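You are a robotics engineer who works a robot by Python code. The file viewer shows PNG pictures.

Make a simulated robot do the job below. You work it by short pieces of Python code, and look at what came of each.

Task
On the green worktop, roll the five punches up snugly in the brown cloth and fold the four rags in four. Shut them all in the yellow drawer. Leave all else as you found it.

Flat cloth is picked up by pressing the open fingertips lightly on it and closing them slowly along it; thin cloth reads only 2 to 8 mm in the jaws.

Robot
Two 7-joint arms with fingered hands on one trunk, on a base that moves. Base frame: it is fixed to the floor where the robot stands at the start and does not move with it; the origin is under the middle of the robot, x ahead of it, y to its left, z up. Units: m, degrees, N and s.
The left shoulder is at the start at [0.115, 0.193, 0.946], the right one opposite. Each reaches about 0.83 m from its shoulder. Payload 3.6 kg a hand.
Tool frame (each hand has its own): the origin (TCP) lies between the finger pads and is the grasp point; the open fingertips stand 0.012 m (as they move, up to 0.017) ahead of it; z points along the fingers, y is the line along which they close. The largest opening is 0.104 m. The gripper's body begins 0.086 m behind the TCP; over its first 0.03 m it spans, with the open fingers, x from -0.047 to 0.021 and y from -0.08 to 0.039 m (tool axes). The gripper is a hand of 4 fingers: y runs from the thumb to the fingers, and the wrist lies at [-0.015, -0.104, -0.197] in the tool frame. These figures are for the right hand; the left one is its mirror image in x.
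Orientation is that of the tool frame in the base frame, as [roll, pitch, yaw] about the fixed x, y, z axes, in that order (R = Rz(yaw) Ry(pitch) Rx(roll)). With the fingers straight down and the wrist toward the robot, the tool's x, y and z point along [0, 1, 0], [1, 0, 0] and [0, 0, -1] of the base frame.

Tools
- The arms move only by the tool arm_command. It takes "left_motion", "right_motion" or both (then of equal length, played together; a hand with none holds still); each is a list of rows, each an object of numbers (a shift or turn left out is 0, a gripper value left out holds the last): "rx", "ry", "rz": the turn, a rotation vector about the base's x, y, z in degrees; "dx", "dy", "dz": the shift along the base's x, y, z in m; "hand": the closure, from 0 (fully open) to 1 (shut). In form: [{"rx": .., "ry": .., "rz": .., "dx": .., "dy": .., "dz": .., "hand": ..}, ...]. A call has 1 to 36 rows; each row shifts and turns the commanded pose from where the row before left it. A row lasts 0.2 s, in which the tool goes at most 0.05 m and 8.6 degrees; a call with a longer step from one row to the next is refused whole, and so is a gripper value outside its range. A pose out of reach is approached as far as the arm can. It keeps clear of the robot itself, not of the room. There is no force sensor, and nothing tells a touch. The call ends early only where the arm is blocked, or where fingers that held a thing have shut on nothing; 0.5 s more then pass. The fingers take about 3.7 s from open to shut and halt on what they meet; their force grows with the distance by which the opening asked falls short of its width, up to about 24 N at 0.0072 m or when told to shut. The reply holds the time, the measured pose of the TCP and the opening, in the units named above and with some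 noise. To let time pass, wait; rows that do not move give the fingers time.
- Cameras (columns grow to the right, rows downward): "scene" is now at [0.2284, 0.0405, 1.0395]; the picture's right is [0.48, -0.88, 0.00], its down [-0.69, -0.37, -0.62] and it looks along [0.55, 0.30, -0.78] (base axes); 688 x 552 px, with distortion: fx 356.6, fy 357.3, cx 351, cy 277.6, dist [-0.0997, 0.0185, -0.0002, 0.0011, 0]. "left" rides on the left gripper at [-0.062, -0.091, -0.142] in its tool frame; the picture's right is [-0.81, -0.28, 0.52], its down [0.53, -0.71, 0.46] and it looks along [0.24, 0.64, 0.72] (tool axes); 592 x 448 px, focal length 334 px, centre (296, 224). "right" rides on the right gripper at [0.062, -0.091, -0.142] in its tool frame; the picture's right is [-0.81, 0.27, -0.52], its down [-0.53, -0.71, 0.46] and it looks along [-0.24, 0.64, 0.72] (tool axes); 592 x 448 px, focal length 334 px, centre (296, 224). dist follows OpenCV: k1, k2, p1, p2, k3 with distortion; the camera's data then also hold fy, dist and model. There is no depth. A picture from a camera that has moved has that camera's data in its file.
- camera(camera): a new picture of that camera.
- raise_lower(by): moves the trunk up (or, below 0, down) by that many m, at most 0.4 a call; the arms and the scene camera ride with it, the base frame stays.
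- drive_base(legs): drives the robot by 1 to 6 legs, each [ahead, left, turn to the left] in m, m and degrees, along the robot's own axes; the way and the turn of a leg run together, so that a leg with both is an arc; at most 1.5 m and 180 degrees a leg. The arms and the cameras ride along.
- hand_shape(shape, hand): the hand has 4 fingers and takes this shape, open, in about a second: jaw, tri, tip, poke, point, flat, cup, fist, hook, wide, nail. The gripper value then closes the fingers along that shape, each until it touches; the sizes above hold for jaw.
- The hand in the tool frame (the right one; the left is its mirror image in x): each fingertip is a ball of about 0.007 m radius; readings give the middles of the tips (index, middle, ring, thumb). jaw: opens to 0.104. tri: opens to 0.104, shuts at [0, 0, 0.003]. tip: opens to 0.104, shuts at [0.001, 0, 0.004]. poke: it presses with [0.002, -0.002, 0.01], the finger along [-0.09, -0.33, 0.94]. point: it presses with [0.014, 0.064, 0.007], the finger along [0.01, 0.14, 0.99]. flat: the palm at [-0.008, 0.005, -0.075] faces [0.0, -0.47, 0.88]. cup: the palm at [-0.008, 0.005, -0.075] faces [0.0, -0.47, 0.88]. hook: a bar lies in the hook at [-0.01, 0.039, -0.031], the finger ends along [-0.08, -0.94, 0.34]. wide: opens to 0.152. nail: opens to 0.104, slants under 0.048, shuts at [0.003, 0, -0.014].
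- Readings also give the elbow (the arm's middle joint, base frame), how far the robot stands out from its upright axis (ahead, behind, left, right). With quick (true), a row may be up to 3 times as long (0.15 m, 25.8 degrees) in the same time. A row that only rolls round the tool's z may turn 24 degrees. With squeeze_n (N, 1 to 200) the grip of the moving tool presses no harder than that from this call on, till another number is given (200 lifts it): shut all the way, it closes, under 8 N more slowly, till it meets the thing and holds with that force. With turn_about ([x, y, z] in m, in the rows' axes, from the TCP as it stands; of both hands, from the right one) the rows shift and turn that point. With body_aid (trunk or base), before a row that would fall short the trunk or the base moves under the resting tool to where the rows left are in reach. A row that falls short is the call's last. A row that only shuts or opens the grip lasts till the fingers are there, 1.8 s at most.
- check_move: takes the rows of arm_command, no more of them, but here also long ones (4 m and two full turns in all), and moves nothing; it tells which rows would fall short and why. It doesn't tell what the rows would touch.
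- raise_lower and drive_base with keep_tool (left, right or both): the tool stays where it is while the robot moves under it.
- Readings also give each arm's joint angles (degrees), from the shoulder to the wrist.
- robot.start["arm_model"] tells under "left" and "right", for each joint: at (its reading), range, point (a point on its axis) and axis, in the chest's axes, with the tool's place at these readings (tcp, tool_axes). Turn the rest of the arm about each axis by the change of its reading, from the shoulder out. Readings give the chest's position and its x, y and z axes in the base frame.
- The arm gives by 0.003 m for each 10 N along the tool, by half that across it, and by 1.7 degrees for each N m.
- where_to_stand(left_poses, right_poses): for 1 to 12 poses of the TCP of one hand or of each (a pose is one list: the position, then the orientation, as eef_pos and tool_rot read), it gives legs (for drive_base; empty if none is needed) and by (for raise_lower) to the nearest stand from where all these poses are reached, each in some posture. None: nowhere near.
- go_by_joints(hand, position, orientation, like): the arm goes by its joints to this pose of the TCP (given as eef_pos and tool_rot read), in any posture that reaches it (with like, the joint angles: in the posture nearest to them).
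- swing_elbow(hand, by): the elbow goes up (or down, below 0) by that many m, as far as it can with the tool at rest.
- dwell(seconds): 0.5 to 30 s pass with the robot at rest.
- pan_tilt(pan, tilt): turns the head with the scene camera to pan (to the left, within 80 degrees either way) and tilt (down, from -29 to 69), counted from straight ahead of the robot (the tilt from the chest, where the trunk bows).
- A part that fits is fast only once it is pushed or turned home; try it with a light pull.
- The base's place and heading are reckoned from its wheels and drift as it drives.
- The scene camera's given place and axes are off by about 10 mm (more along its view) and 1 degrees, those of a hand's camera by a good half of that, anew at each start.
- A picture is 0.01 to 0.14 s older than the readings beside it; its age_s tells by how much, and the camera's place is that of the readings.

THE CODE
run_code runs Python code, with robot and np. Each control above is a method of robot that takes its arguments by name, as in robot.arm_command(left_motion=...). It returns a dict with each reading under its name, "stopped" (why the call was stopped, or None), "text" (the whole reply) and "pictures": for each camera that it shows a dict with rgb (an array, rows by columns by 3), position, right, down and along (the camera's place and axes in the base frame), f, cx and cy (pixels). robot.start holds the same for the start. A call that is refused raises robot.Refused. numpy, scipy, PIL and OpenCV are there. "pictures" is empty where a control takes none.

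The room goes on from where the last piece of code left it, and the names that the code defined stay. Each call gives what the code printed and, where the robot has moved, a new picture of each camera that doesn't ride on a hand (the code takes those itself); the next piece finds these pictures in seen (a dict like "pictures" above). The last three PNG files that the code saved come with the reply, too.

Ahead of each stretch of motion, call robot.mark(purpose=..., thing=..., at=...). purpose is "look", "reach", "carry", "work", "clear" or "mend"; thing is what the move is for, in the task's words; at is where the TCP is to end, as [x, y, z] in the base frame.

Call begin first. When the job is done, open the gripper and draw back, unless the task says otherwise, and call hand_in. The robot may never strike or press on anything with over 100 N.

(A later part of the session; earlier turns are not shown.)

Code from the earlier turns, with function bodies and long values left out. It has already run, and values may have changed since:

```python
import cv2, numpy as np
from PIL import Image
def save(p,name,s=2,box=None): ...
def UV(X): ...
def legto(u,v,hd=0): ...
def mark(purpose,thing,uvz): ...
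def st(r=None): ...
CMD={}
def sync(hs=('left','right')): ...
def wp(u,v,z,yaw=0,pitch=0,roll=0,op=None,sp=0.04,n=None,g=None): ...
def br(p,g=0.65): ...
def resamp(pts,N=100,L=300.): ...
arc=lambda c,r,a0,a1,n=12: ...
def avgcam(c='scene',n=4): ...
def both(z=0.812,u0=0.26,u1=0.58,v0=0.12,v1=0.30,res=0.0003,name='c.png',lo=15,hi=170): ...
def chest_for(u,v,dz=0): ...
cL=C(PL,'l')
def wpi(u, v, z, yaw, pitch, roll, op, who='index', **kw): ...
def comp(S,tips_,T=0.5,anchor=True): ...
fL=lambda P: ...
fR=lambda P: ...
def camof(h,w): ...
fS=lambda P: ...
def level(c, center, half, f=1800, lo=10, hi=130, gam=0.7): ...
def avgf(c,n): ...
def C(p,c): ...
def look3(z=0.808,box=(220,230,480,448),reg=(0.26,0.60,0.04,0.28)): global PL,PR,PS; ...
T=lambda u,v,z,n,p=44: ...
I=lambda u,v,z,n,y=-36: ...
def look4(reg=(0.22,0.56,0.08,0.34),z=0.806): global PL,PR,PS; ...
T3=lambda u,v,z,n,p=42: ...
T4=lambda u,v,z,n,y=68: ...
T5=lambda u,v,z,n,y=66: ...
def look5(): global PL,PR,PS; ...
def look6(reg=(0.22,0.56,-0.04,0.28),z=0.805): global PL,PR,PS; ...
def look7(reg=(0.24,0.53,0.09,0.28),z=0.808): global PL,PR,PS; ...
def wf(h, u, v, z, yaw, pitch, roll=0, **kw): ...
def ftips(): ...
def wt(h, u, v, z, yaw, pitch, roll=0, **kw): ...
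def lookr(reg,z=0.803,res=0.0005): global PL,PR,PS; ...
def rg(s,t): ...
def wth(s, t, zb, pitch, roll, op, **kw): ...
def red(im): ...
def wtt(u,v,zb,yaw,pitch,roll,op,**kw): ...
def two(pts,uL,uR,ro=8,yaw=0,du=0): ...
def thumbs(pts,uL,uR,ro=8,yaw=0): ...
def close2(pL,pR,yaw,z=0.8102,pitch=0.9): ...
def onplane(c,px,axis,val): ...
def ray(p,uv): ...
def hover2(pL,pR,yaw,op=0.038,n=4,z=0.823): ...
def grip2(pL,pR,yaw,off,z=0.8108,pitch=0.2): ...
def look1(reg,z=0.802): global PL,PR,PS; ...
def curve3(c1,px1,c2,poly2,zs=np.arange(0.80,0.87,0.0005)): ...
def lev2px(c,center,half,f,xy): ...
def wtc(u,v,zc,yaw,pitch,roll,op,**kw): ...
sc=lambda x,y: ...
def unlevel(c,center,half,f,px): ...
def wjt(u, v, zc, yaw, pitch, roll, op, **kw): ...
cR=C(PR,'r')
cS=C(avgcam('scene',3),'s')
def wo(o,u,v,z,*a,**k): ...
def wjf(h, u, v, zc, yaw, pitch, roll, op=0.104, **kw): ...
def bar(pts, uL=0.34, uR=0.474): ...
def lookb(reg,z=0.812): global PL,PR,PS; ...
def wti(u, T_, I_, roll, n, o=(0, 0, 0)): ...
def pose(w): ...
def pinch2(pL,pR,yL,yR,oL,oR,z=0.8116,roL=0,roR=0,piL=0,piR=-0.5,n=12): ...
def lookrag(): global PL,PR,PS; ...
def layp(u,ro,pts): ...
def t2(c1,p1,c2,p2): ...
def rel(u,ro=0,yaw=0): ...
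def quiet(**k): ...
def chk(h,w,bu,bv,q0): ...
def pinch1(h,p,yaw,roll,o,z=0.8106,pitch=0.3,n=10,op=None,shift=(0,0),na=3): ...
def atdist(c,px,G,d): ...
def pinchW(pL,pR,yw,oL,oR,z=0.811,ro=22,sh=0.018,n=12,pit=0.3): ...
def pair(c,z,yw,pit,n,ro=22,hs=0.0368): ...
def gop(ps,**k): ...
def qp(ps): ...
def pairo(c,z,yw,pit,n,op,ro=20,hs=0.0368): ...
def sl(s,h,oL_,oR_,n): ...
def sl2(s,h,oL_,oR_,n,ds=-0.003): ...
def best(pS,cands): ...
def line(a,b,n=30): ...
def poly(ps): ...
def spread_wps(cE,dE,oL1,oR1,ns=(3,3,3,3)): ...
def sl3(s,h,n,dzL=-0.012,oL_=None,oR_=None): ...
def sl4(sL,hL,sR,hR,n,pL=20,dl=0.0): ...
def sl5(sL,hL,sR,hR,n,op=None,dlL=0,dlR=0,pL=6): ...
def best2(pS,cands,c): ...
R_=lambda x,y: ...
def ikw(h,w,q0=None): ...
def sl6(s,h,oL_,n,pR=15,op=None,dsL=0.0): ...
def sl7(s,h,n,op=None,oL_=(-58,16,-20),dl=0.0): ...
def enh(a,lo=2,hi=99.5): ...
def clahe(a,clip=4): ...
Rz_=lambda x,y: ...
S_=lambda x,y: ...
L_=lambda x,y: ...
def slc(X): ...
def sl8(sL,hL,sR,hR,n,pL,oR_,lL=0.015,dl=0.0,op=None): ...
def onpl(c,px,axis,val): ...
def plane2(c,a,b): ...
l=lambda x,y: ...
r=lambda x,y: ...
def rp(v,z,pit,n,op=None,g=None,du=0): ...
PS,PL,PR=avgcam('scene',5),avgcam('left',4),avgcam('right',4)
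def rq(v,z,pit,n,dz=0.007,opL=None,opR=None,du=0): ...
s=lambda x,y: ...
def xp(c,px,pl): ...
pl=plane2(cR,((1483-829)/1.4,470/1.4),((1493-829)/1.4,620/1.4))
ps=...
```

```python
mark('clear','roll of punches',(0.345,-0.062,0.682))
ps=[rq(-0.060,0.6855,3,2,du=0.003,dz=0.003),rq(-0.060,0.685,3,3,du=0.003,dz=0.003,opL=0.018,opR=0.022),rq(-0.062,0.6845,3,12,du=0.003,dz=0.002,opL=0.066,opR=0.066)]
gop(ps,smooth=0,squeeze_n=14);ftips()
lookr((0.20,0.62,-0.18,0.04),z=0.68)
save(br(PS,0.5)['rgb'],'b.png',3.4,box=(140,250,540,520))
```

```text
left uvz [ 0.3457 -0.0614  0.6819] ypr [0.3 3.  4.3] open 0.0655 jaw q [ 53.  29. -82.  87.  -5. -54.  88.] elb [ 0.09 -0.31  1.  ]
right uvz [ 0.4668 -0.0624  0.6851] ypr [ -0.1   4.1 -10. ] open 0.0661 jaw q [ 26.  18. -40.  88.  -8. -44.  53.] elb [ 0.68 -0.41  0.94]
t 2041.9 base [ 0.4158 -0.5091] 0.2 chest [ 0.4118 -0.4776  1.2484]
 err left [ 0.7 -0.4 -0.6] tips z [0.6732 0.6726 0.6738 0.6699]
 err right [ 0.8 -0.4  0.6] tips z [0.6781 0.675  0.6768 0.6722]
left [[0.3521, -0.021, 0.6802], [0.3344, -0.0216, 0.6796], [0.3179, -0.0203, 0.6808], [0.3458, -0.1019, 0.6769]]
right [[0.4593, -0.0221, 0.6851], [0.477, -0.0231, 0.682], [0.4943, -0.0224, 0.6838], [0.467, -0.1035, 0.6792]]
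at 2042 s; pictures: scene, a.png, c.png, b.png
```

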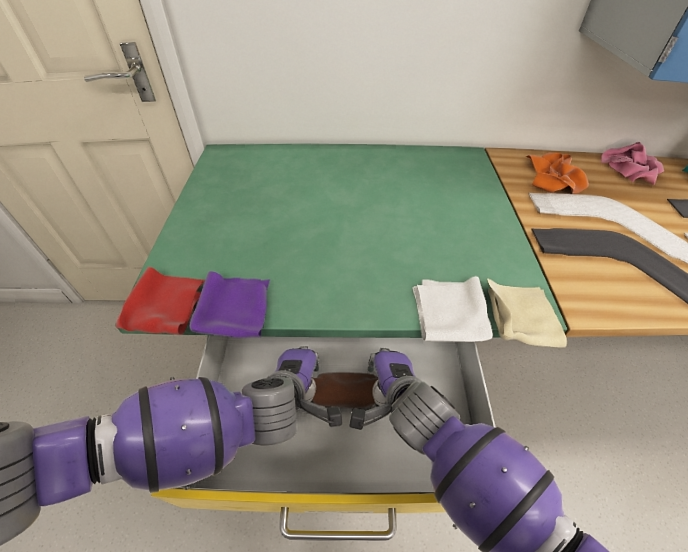

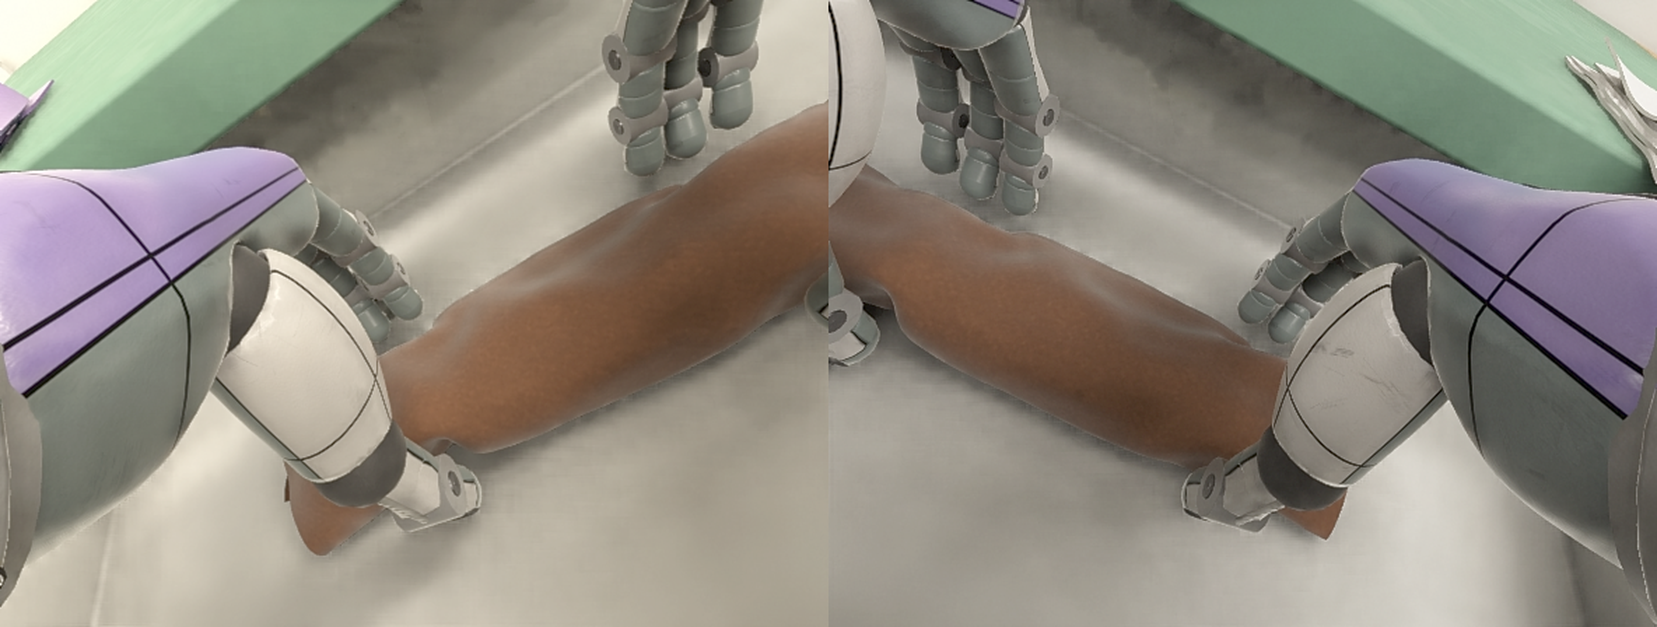

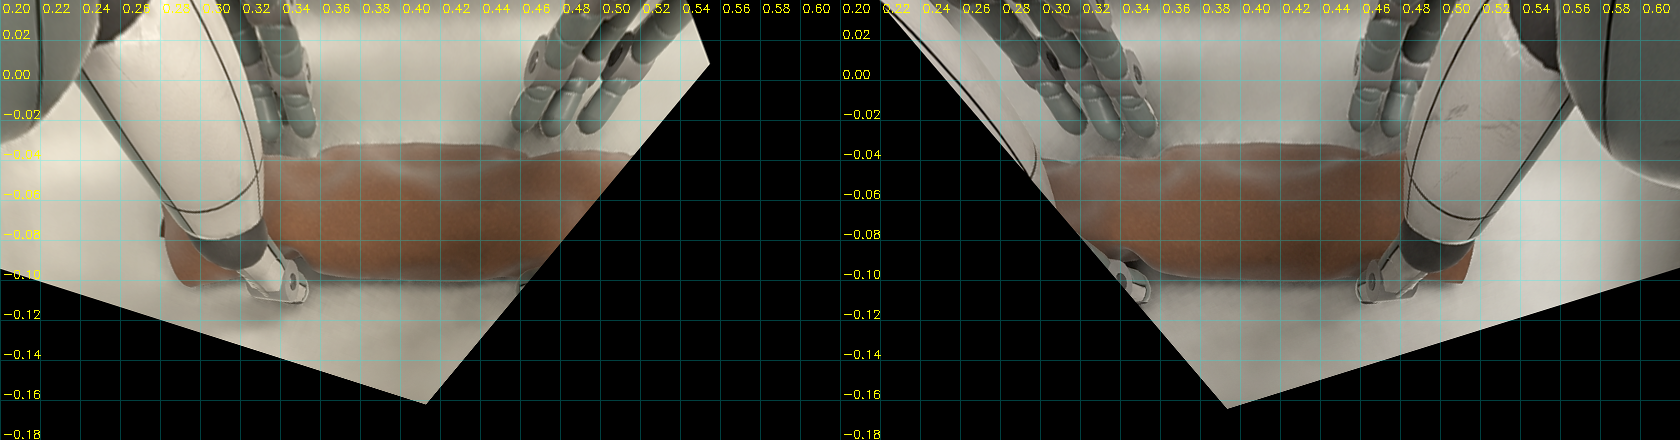

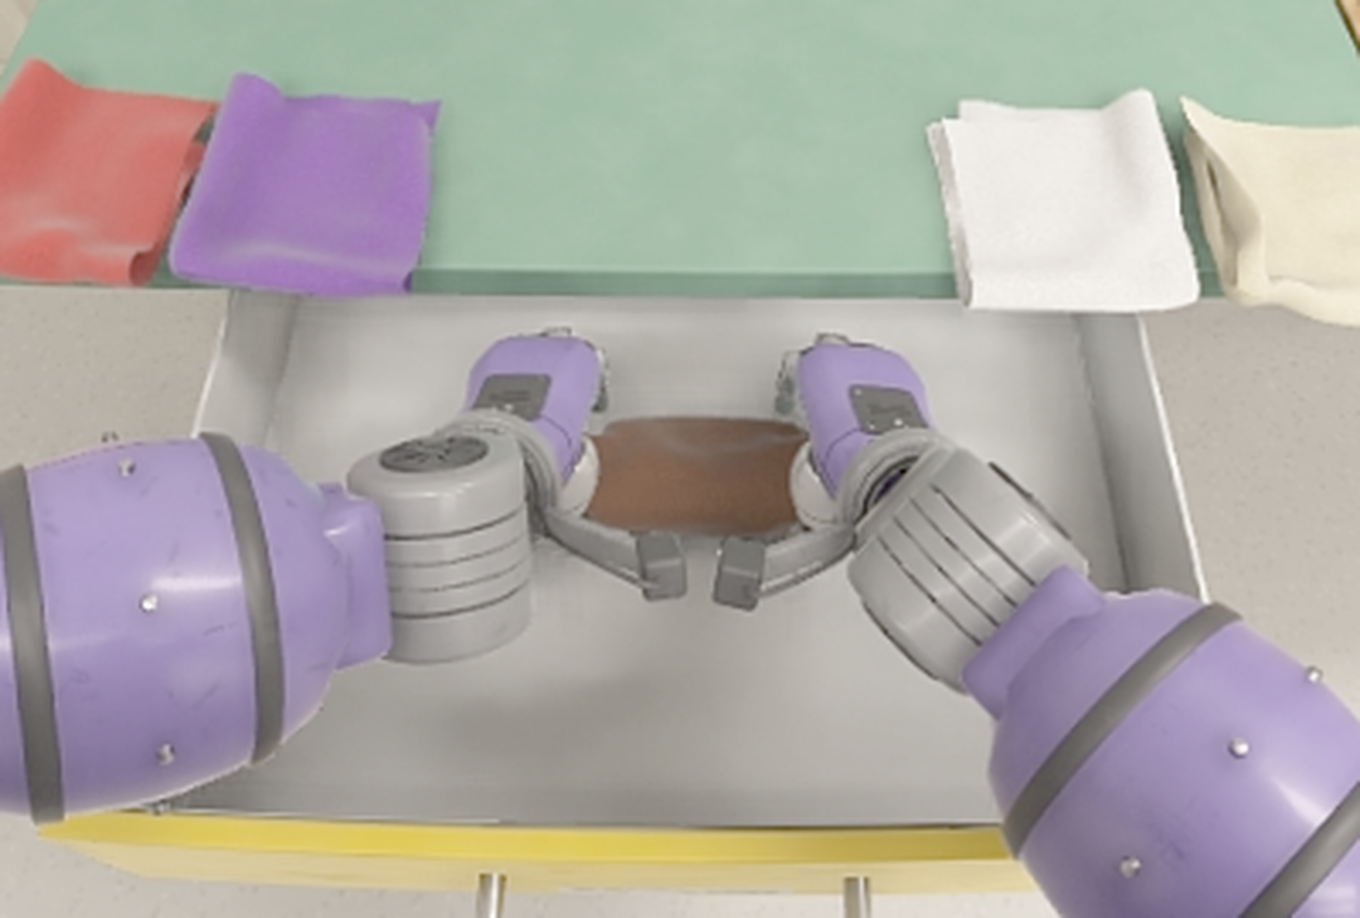

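```python
mark('clear','roll of punches',(0.345,-0.13,0.86))
ps=[rq(-0.072,0.6855,3,4,du=0.003,dz=0.002,opL=0.08,opR=0.08),rq(-0.074,0.722,10,3,du=0.003,dz=0.001,opL=0.08,opR=0.08),rq(-0.105,0.77,16,2,du=0.003,dz=0,opL=0.08,opR=0.08),(wp(0.36,-0.125,0.85,0,24,14,n=3),wp(0.46,-0.125,0.85,0,24,-16,n=3))]
print(qp(ps))
gop(ps,squeeze_n=14)
lookr((0.20,0.62,-0.18,0.04),z=0.68)
save(br(PS,0.5)['rgb'],'b.png',3.4,box=(140,250,540,520))
```

```text
(True, 'rows 12 in reach\n')
left uvz [ 0.3597 -0.1264  0.8498] ypr [-0.2 24.1 13.9] open 0.08 jaw q [ 44.  45. -81. 128. -32. -68.  97.] elb [ 0.02 -0.36  1.02]
right uvz [ 0.4603 -0.1263  0.8503] ypr [ -0.   23.7 -16.1] open 0.0806 jaw q [  6.  26. -36. 128. -26. -47.  59.] elb [ 0.73 -0.51  0.96]
t 2044.8 base [ 0.4158 -0.5092] 0.2 chest [ 0.4119 -0.4778  1.2488]
 err left [-0.3 -1.4 -0.2] tips z [0.8591 0.8561 0.8547 0.8205]
 err right [ 0.3 -1.3  0.3] tips z [0.86   0.8564 0.8546 0.821 ]
at 2045 s; pictures: scene, a.png, c.png, b.png
```

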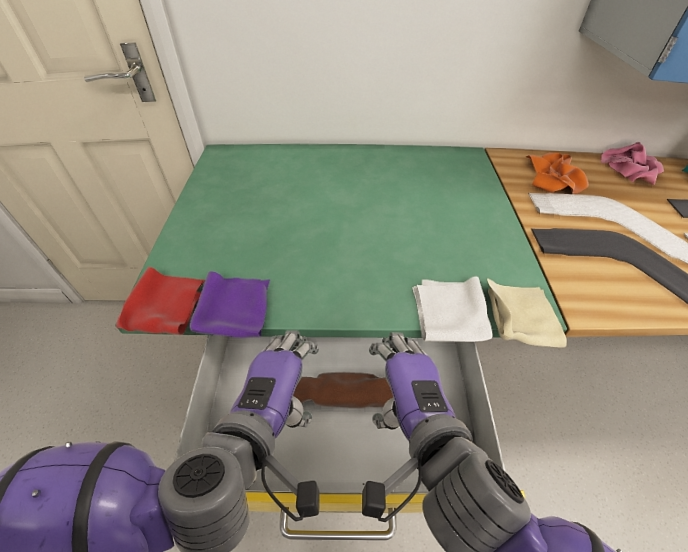

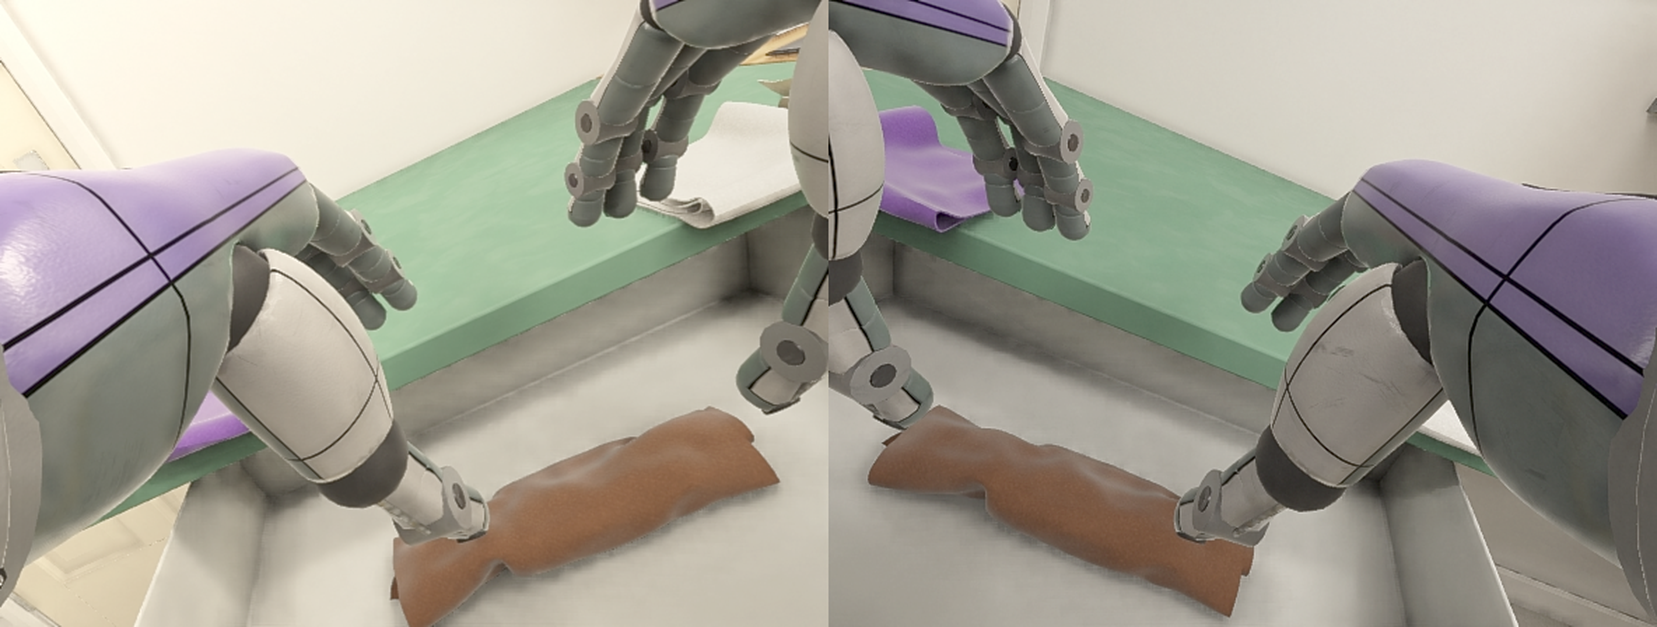

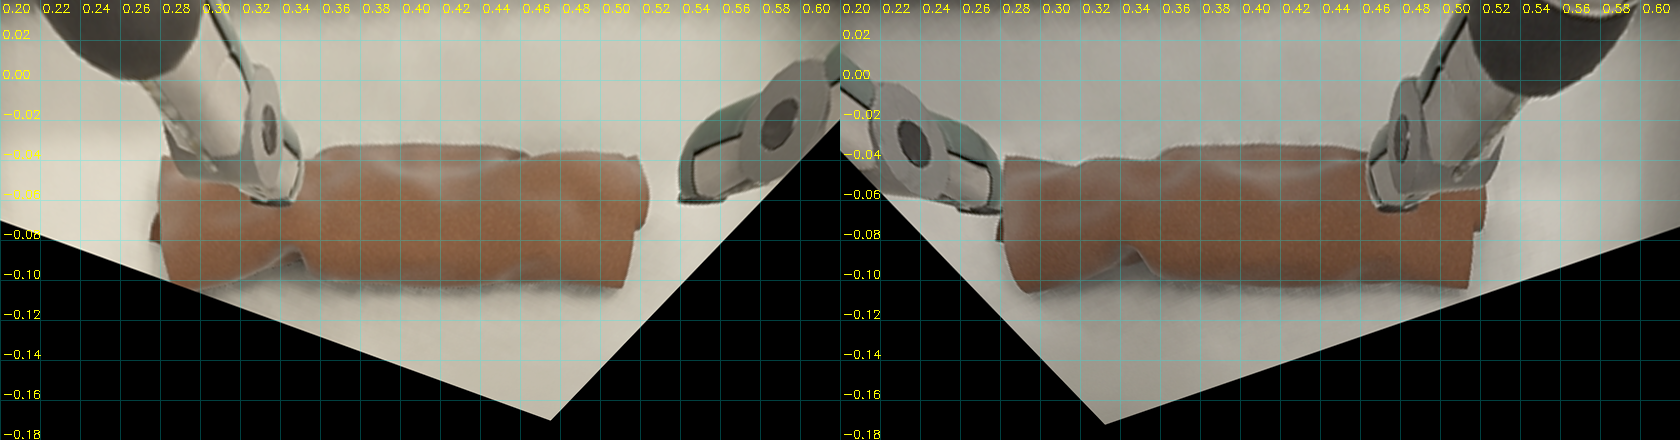

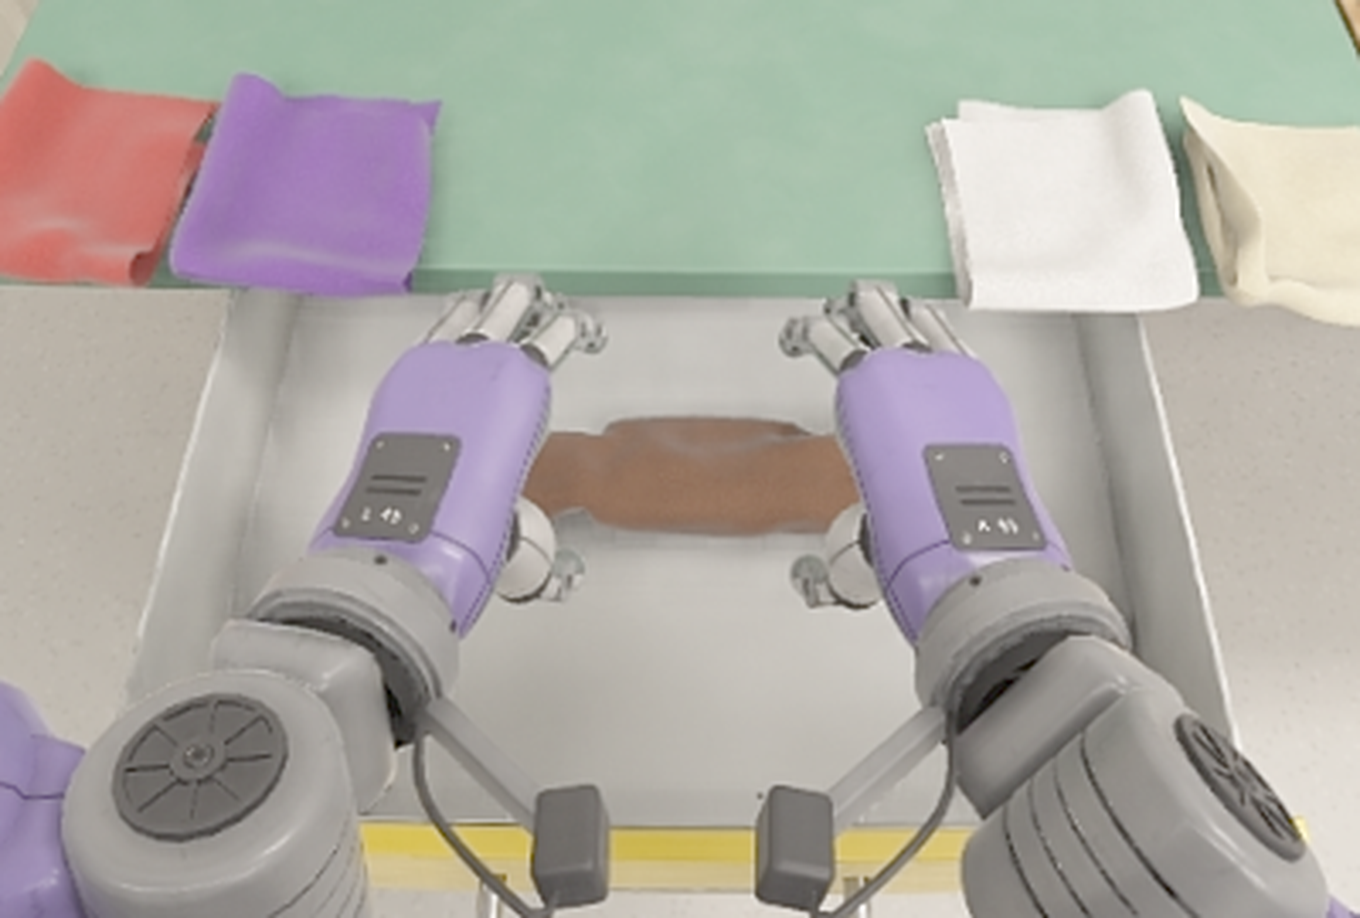

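```python
mark('reach','white rag',(0.556,-0.06,0.83))
for h in ('left','right'):
    R=robot.hand_shape(shape='tip',hand=h);sync([h]);CMD[h][2]=0
R=robot.drive_base(legs=[legto(0.555,-0.512)]);sync();st()
def edge(uL,uR,v,zc,pit,op,n,g=None,ro=20,dvL=0,dvR=0,dzL=0,dzR=0):
    a,b=wtc(uL,v+dvL,zc+dzL,0,pit,ro,op,n=n),wtc(uR,v+dvR,zc+dzR,0,pit,-ro,op,n=n)
    if g is not None: a['g']=b['g']=g
    return a,b
def carryseq(uc,hs,ud,fl=0.667,v0=-0.235):
    return [pair((uc,-0.004),0.85,0,48,2,20,hs),pair((uc,0.0),0.895,0,38,2,20,hs),pair((uc,-0.005),0.932,0,28,2,20,hs),pair((uc*0.7+ud*0.3,-0.075),0.925,0,18,2,20,hs),pair((uc*0.25+ud*0.75,-0.165),0.875,0,4,3,20,hs),pair((ud,v0),fl+0.135,0,-6,3,20,hs)]
def layseq(ud,hs,fl=0.667,v0=-0.235,L=0.11):
    return [pair((ud,v0+dv),fl+h+(L-0.11)*k,0,p,n,20,hs) for dv,h,p,n,k in [(0.002,0.114,-8,2,1),(0.022,0.100,-11,2,1),(0.047,0.080,-15,2,0.8),(0.072,0.058,-19,2,0.5),(0.092,0.040,-22,2,0.2),(0.101,0.030,-24,2,0)]]
app=[edge(0.556,0.641,-0.12,0.80,42,0.07,4),edge(0.556,0.641,-0.06,0.789,54,0.046,4)]
full=app+[edge(0.556,0.641,-0.018,0.79,54,0.044,2)]+carryseq(0.5985,0.0425,0.495)+layseq(0.495,0.0425)
print(qp(full))
lookr((0.46,0.86,-0.10,0.16),z=0.808)
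```

```text
left uvz [ 0.5001 -0.1295  0.8492] ypr [-0.6 24.1 13.8] open 0.0925 tip q [ 44.  45. -81. 127. -32. -68.  97.] elb [ 0.16 -0.36  1.02]
right uvz [ 0.6001 -0.1302  0.8499] ypr [ -0.4  23.7 -16.1] open 0.1024 tip q [  6.  26. -36. 127. -26. -47.  59.] elb [ 0.86 -0.51  0.96]
t 2049.7 base [ 0.55   -0.5104] -0.0 chest [ 0.55   -0.4817  1.2488]
(True, 'rows 36 in reach\n')
at 2055 s; pictures: scene, a.png, b.png, c.png
```

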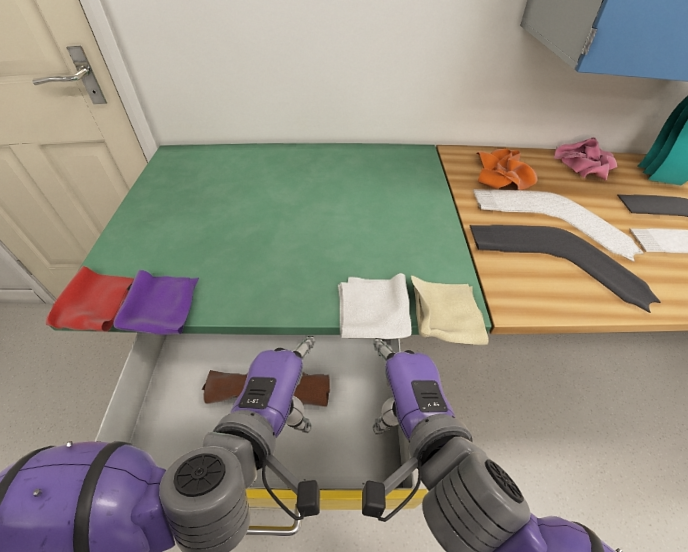

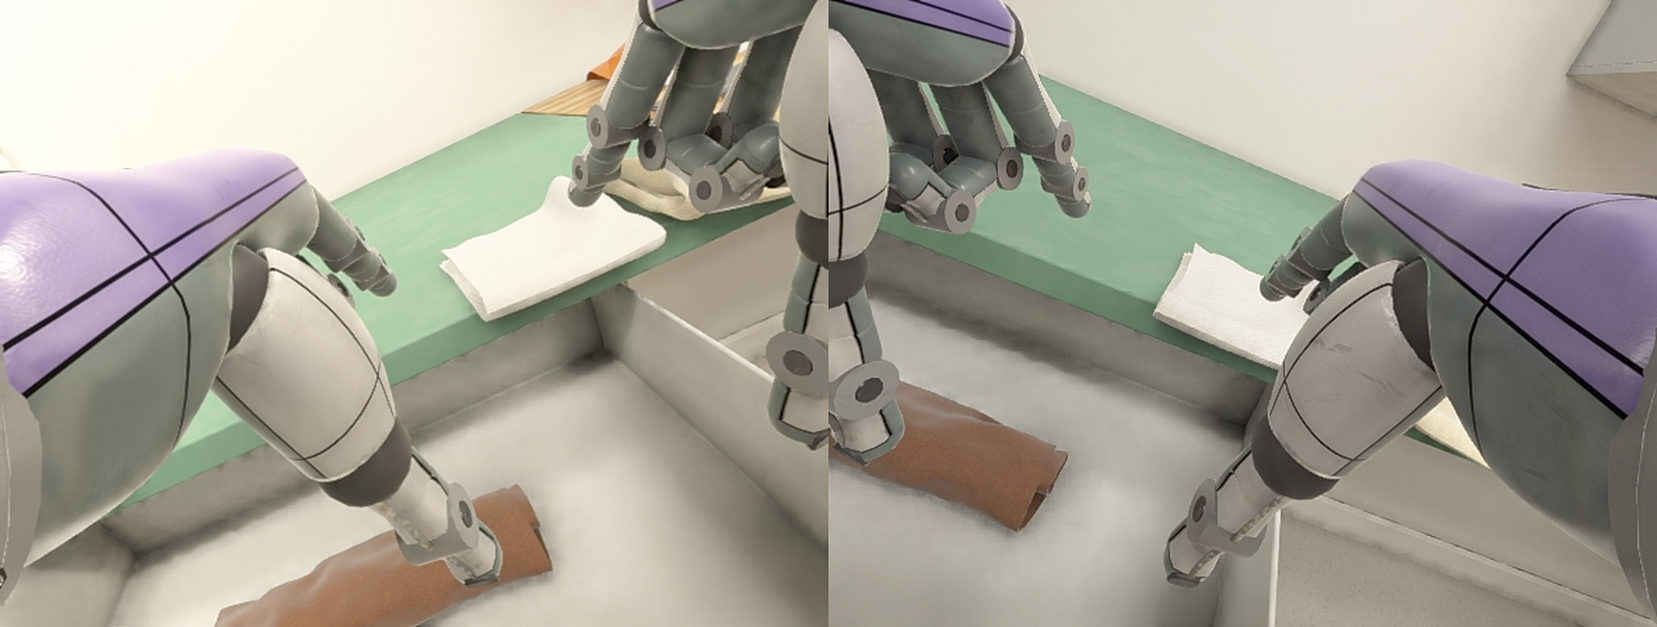

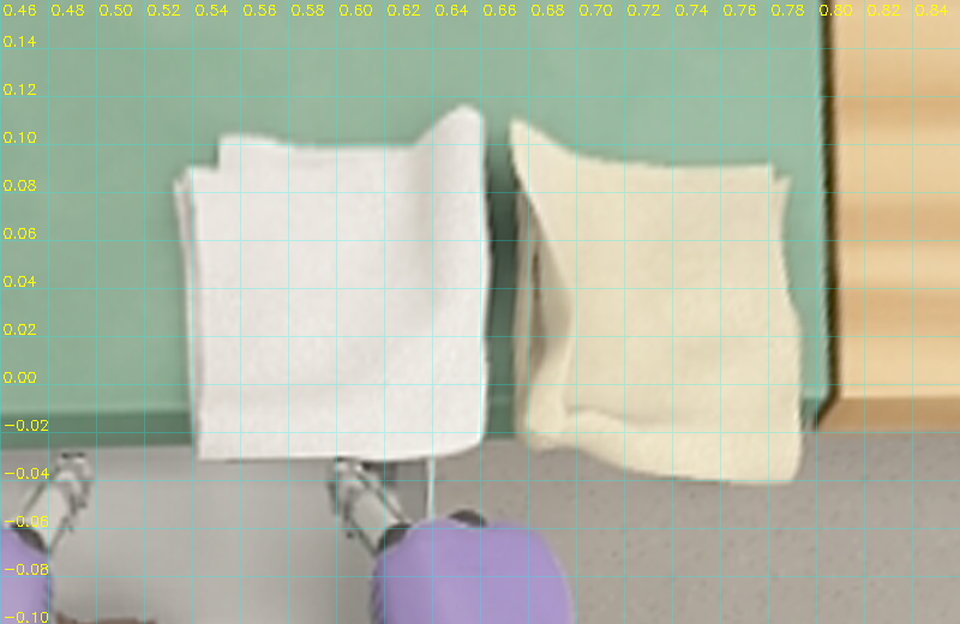

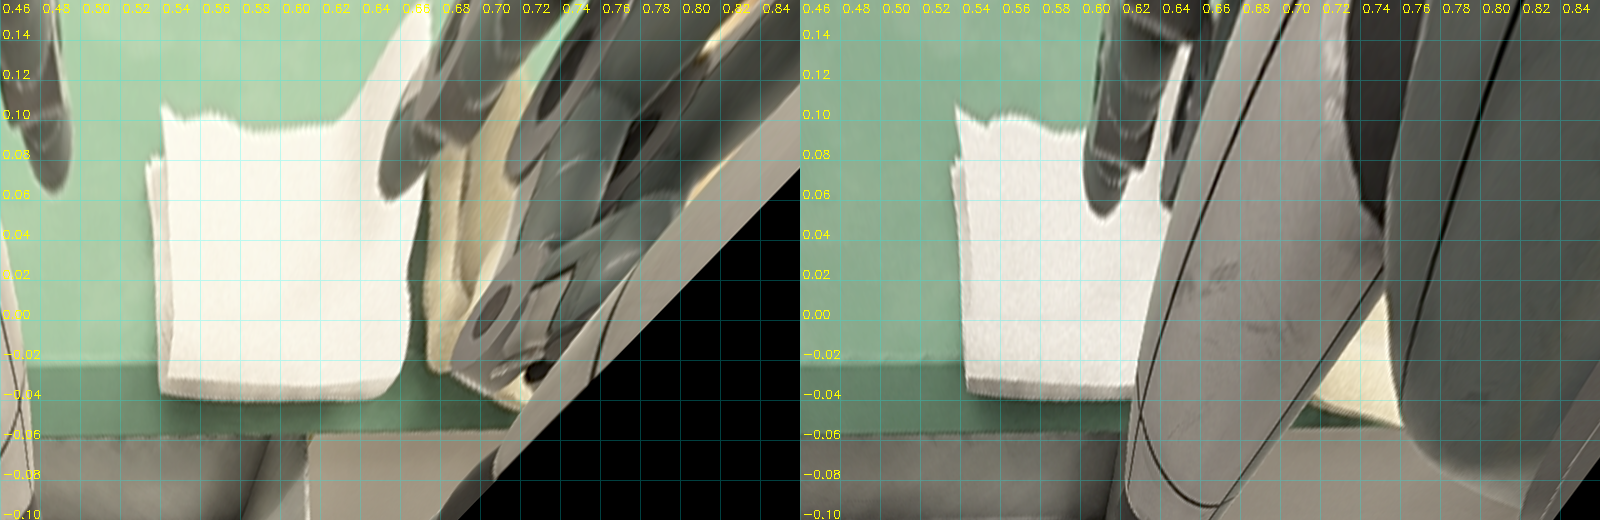

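```python
uLw,uRw=0.564,0.642
mark('reach','white rag',(uLw,-0.03,0.81))
app=[edge(uLw-0.02,uRw-0.012,-0.135,0.80,38,0.078,4),edge(uLw,uRw,-0.085,0.789,52,0.056,5),edge(uLw,uRw,-0.05,0.787,54,0.048,2)]
gop(app,squeeze_n=7);ftips()
lookr((0.46,0.86,-0.10,0.16),z=0.808)
```

```text
left uvz [ 0.5629 -0.0345  0.8137] ypr [ 0.1 53.9 20.5] open 0.0476 tip q [ 44.  26. -83.  86. -80. -59. 132.] elb [ 0.25 -0.34  0.98]
right uvz [ 0.6431 -0.0342  0.8139] ypr [ -0.1  54.  -20.2] open 0.0473 tip q [  6.  -2.  -2.  91. -44.  22.  52.] elb [ 0.73 -0.51  0.93]
t 2058.7 base [ 0.5502 -0.5104] -0.0 chest [ 0.5498 -0.4816  1.2487]
 err left [ 0.1 -0.1 -0.3] tips z [0.8293 0.8273 0.8258 0.7787]
 err right [-0.1  0.3 -0.1] tips z [0.8281 0.8283 0.8266 0.7799]
left [[0.5641, -0.0137, 0.8363], [0.5383, -0.07, 0.8343], [0.5201, -0.0735, 0.8328], [0.5638, -0.0512, 0.7857]]
right [[0.6417, -0.014, 0.8351], [0.667, -0.0696, 0.8353], [0.6856, -0.0729, 0.8336], [0.6418, -0.0506, 0.7869]]
at 2059 s; pictures: scene, a.png, b.png, c.png
```

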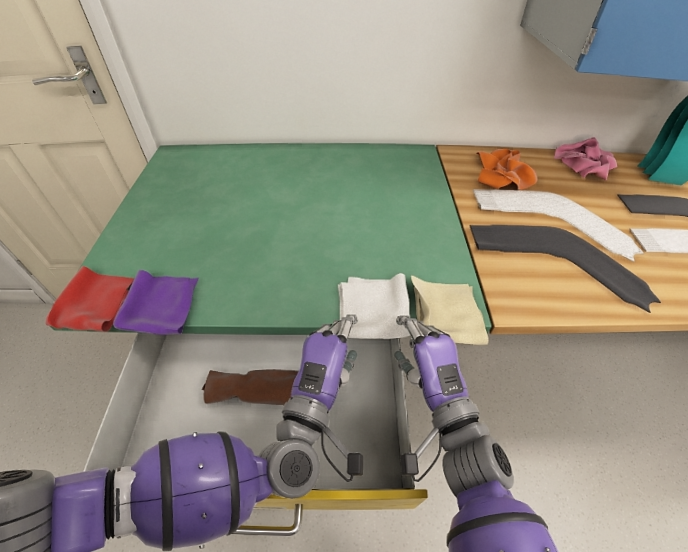

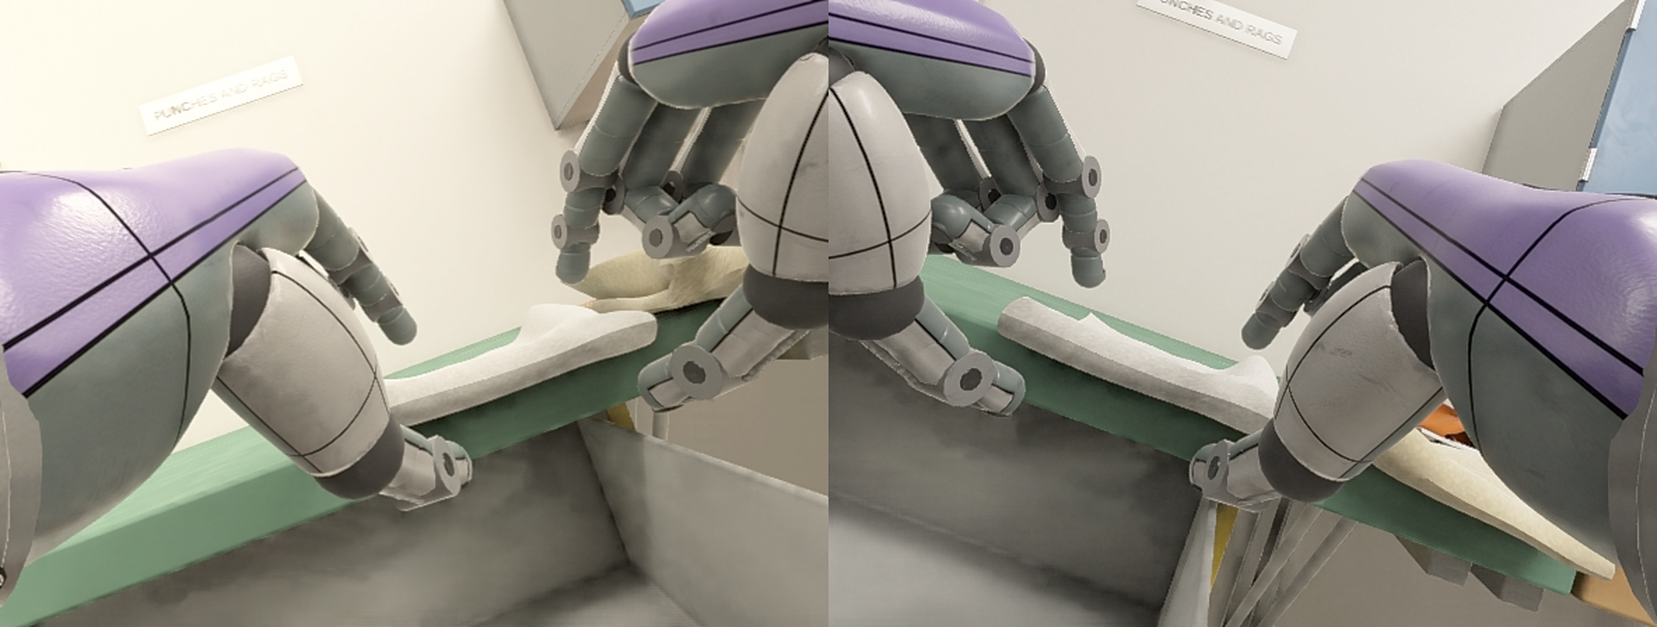

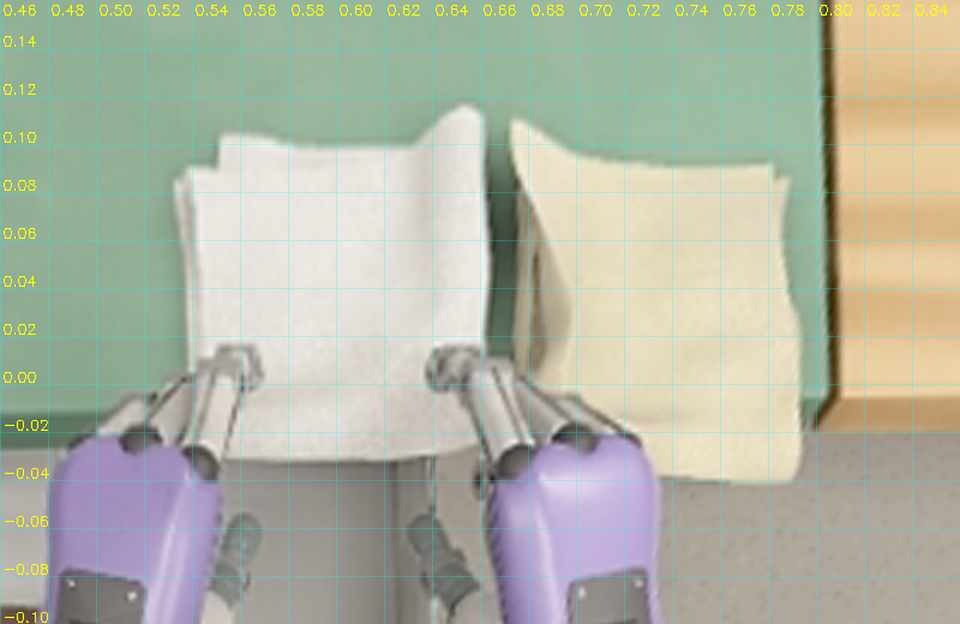

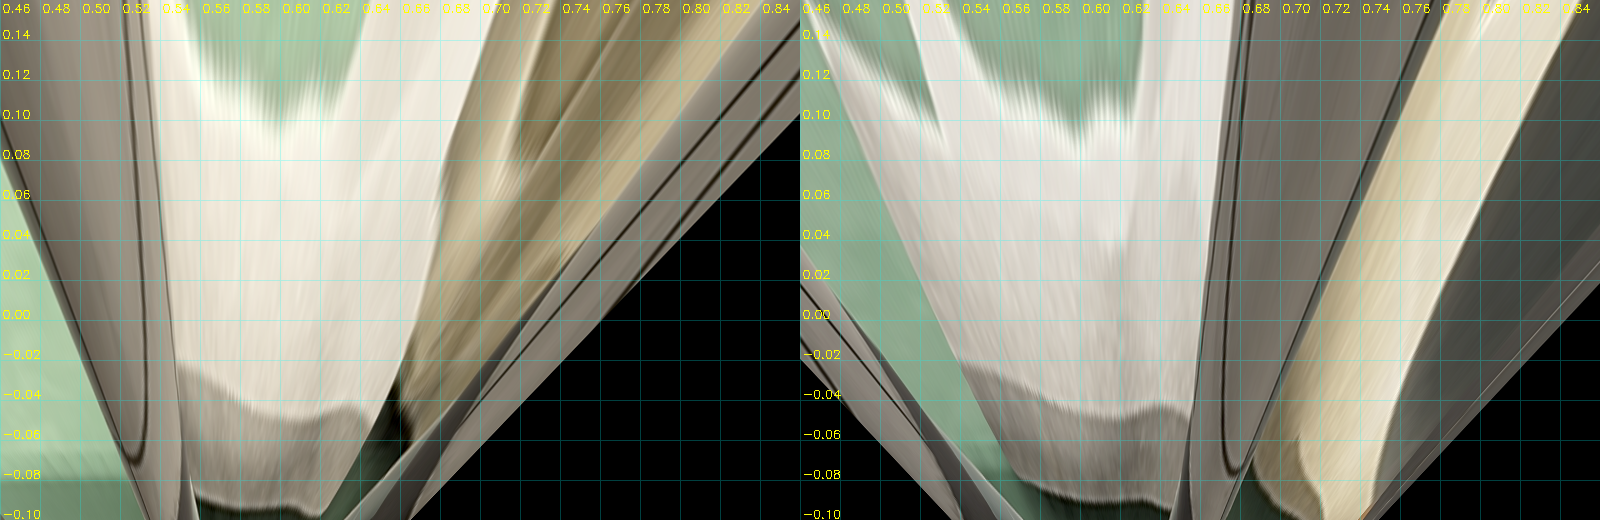

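```python
mark('reach','white rag',(uLw,0.006,0.824))
ins=[edge(uLw,uRw,-0.032,0.790,54,0.046,2),edge(uLw,uRw,-0.0178,0.7925,54,0.042,2),edge(uLw,uRw,-0.017,0.804,54,0.034,2),edge(uLw,uRw,-0.012,0.8095,54,0.03,1),edge(uLw,uRw,-0.004,0.8098,54,0.028,2)]
gop(ins,smooth=0,squeeze_n=7);ftips()
lookr((0.46,0.86,-0.10,0.16),z=0.812)
```

```text
left uvz [0.5627 0.0054 0.8282] ypr [ 0.  53.9 20.3] open 0.0275 tip q [ 48.  25. -80.  84. -77. -54. 132.] elb [ 0.25 -0.32  0.98]
right uvz [0.6431 0.0058 0.829 ] ypr [ -0.1  54.  -20.2] open 0.0273 tip q [ 12.   1.  -4.  88. -44.  17.  55.] elb [ 0.74 -0.48  0.93]
t 2061.0 base [ 0.5502 -0.5104] -0.0 chest [ 0.5497 -0.4816  1.2487]
 err left [-0.1 -0.3 -0.5] tips z [0.8369 0.8419 0.8404 0.8024]
 err right [-0.1  0.1  0.3] tips z [0.837  0.8434 0.8419 0.8024]
left [[0.5653, 0.0207, 0.8439], [0.5381, -0.03, 0.8489], [0.52, -0.0336, 0.8474], [0.5637, -0.005, 0.8094]]
right [[0.6415, 0.0204, 0.844], [0.6684, -0.0313, 0.8504], [0.6856, -0.0334, 0.8489], [0.6419, -0.0048, 0.8094]]
at 2061 s; pictures: scene, a.png, b.png, c.png
```

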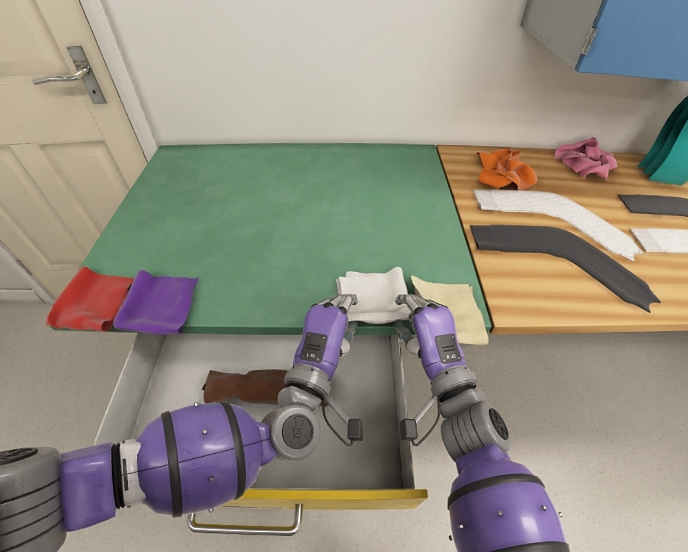

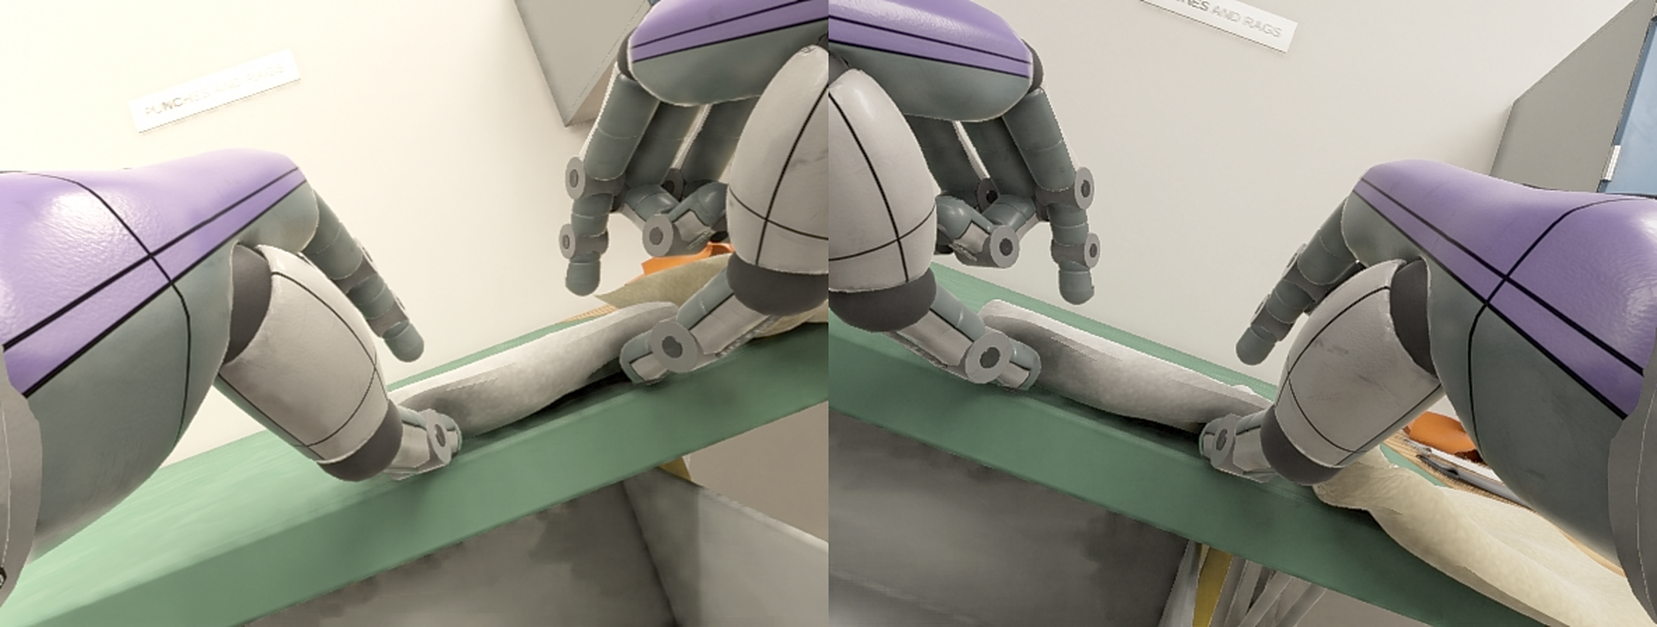

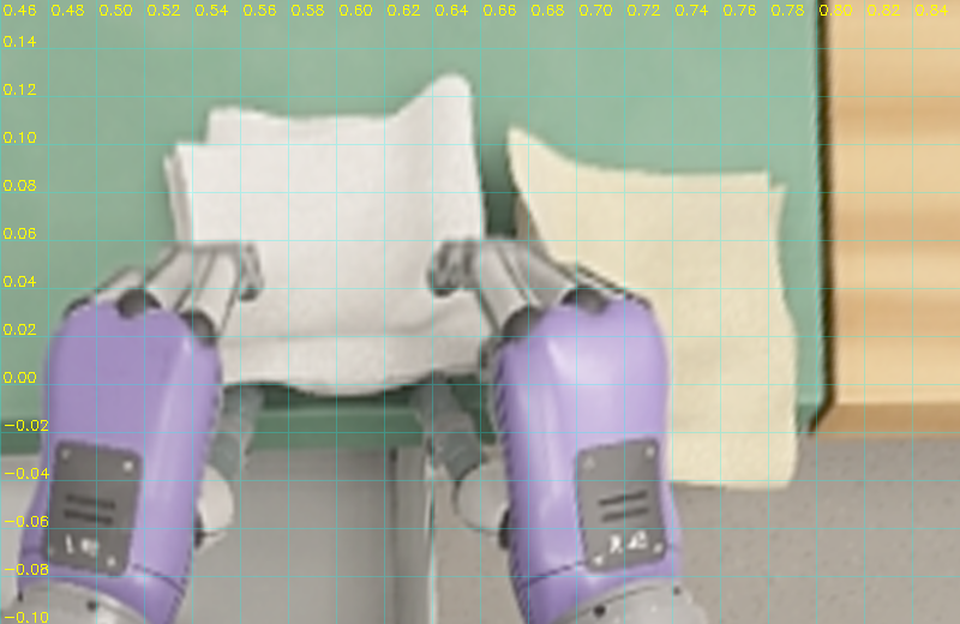

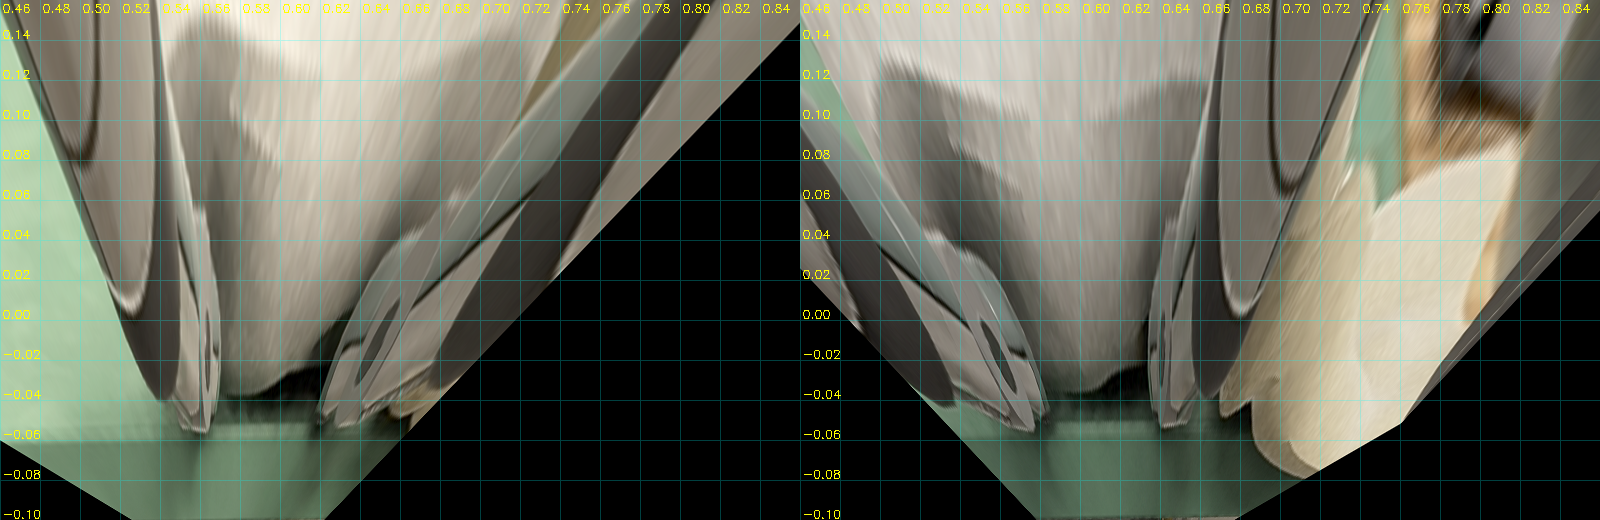

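```python
mark('mend','white rag',(uLw,-0.008,0.812))
ins=[edge(uLw,uRw,-0.004,0.8098,54,0.006,6),edge(uLw,uRw,-0.022,0.808,56,0.006,2),edge(uLw,uRw,-0.035,0.801,58,0.006,2),edge(uLw,uRw,-0.037,0.786,58,0.036,7),edge(uLw,uRw,-0.0185,0.786,58,0.036,2)]
gop(ins,smooth=0,squeeze_n=7);ftips()
lookr((0.46,0.86,-0.10,0.16),z=0.808)
```

```text
left uvz [ 0.5631 -0.0086  0.8088] ypr [ 0.  58.  20.3] open 0.0345 tip q [ 47.  22. -84.  77. -85. -60. 139.] elb [ 0.26 -0.33  0.97]
right uvz [ 0.643  -0.0081  0.8089] ypr [ -0.1  57.9 -20.1] open 0.0348 tip q [ 12.  -1.  -2.  82. -33.  27.  41.] elb [ 0.74 -0.48  0.93]
t 2066.9 base [ 0.5502 -0.5104] -0.0 chest [ 0.5497 -0.4816  1.2483]
 err left [ 0.3 -0.5 -0.1] tips z [0.8211 0.8205 0.8182 0.7784]
 err right [-0.2 -0.1 -0. ] tips z [0.8216 0.8208 0.8191 0.7782]
left [[0.5651, 0.0069, 0.8281], [0.5394, -0.0458, 0.8275], [0.5204, -0.0489, 0.8252], [0.564, -0.0195, 0.7854]]
right [[0.641, 0.0086, 0.8286], [0.6666, -0.0456, 0.8278], [0.6854, -0.0487, 0.8261], [0.6433, -0.0195, 0.7852]]
at 2067 s; pictures: scene, a.png, b.png, c.png
```

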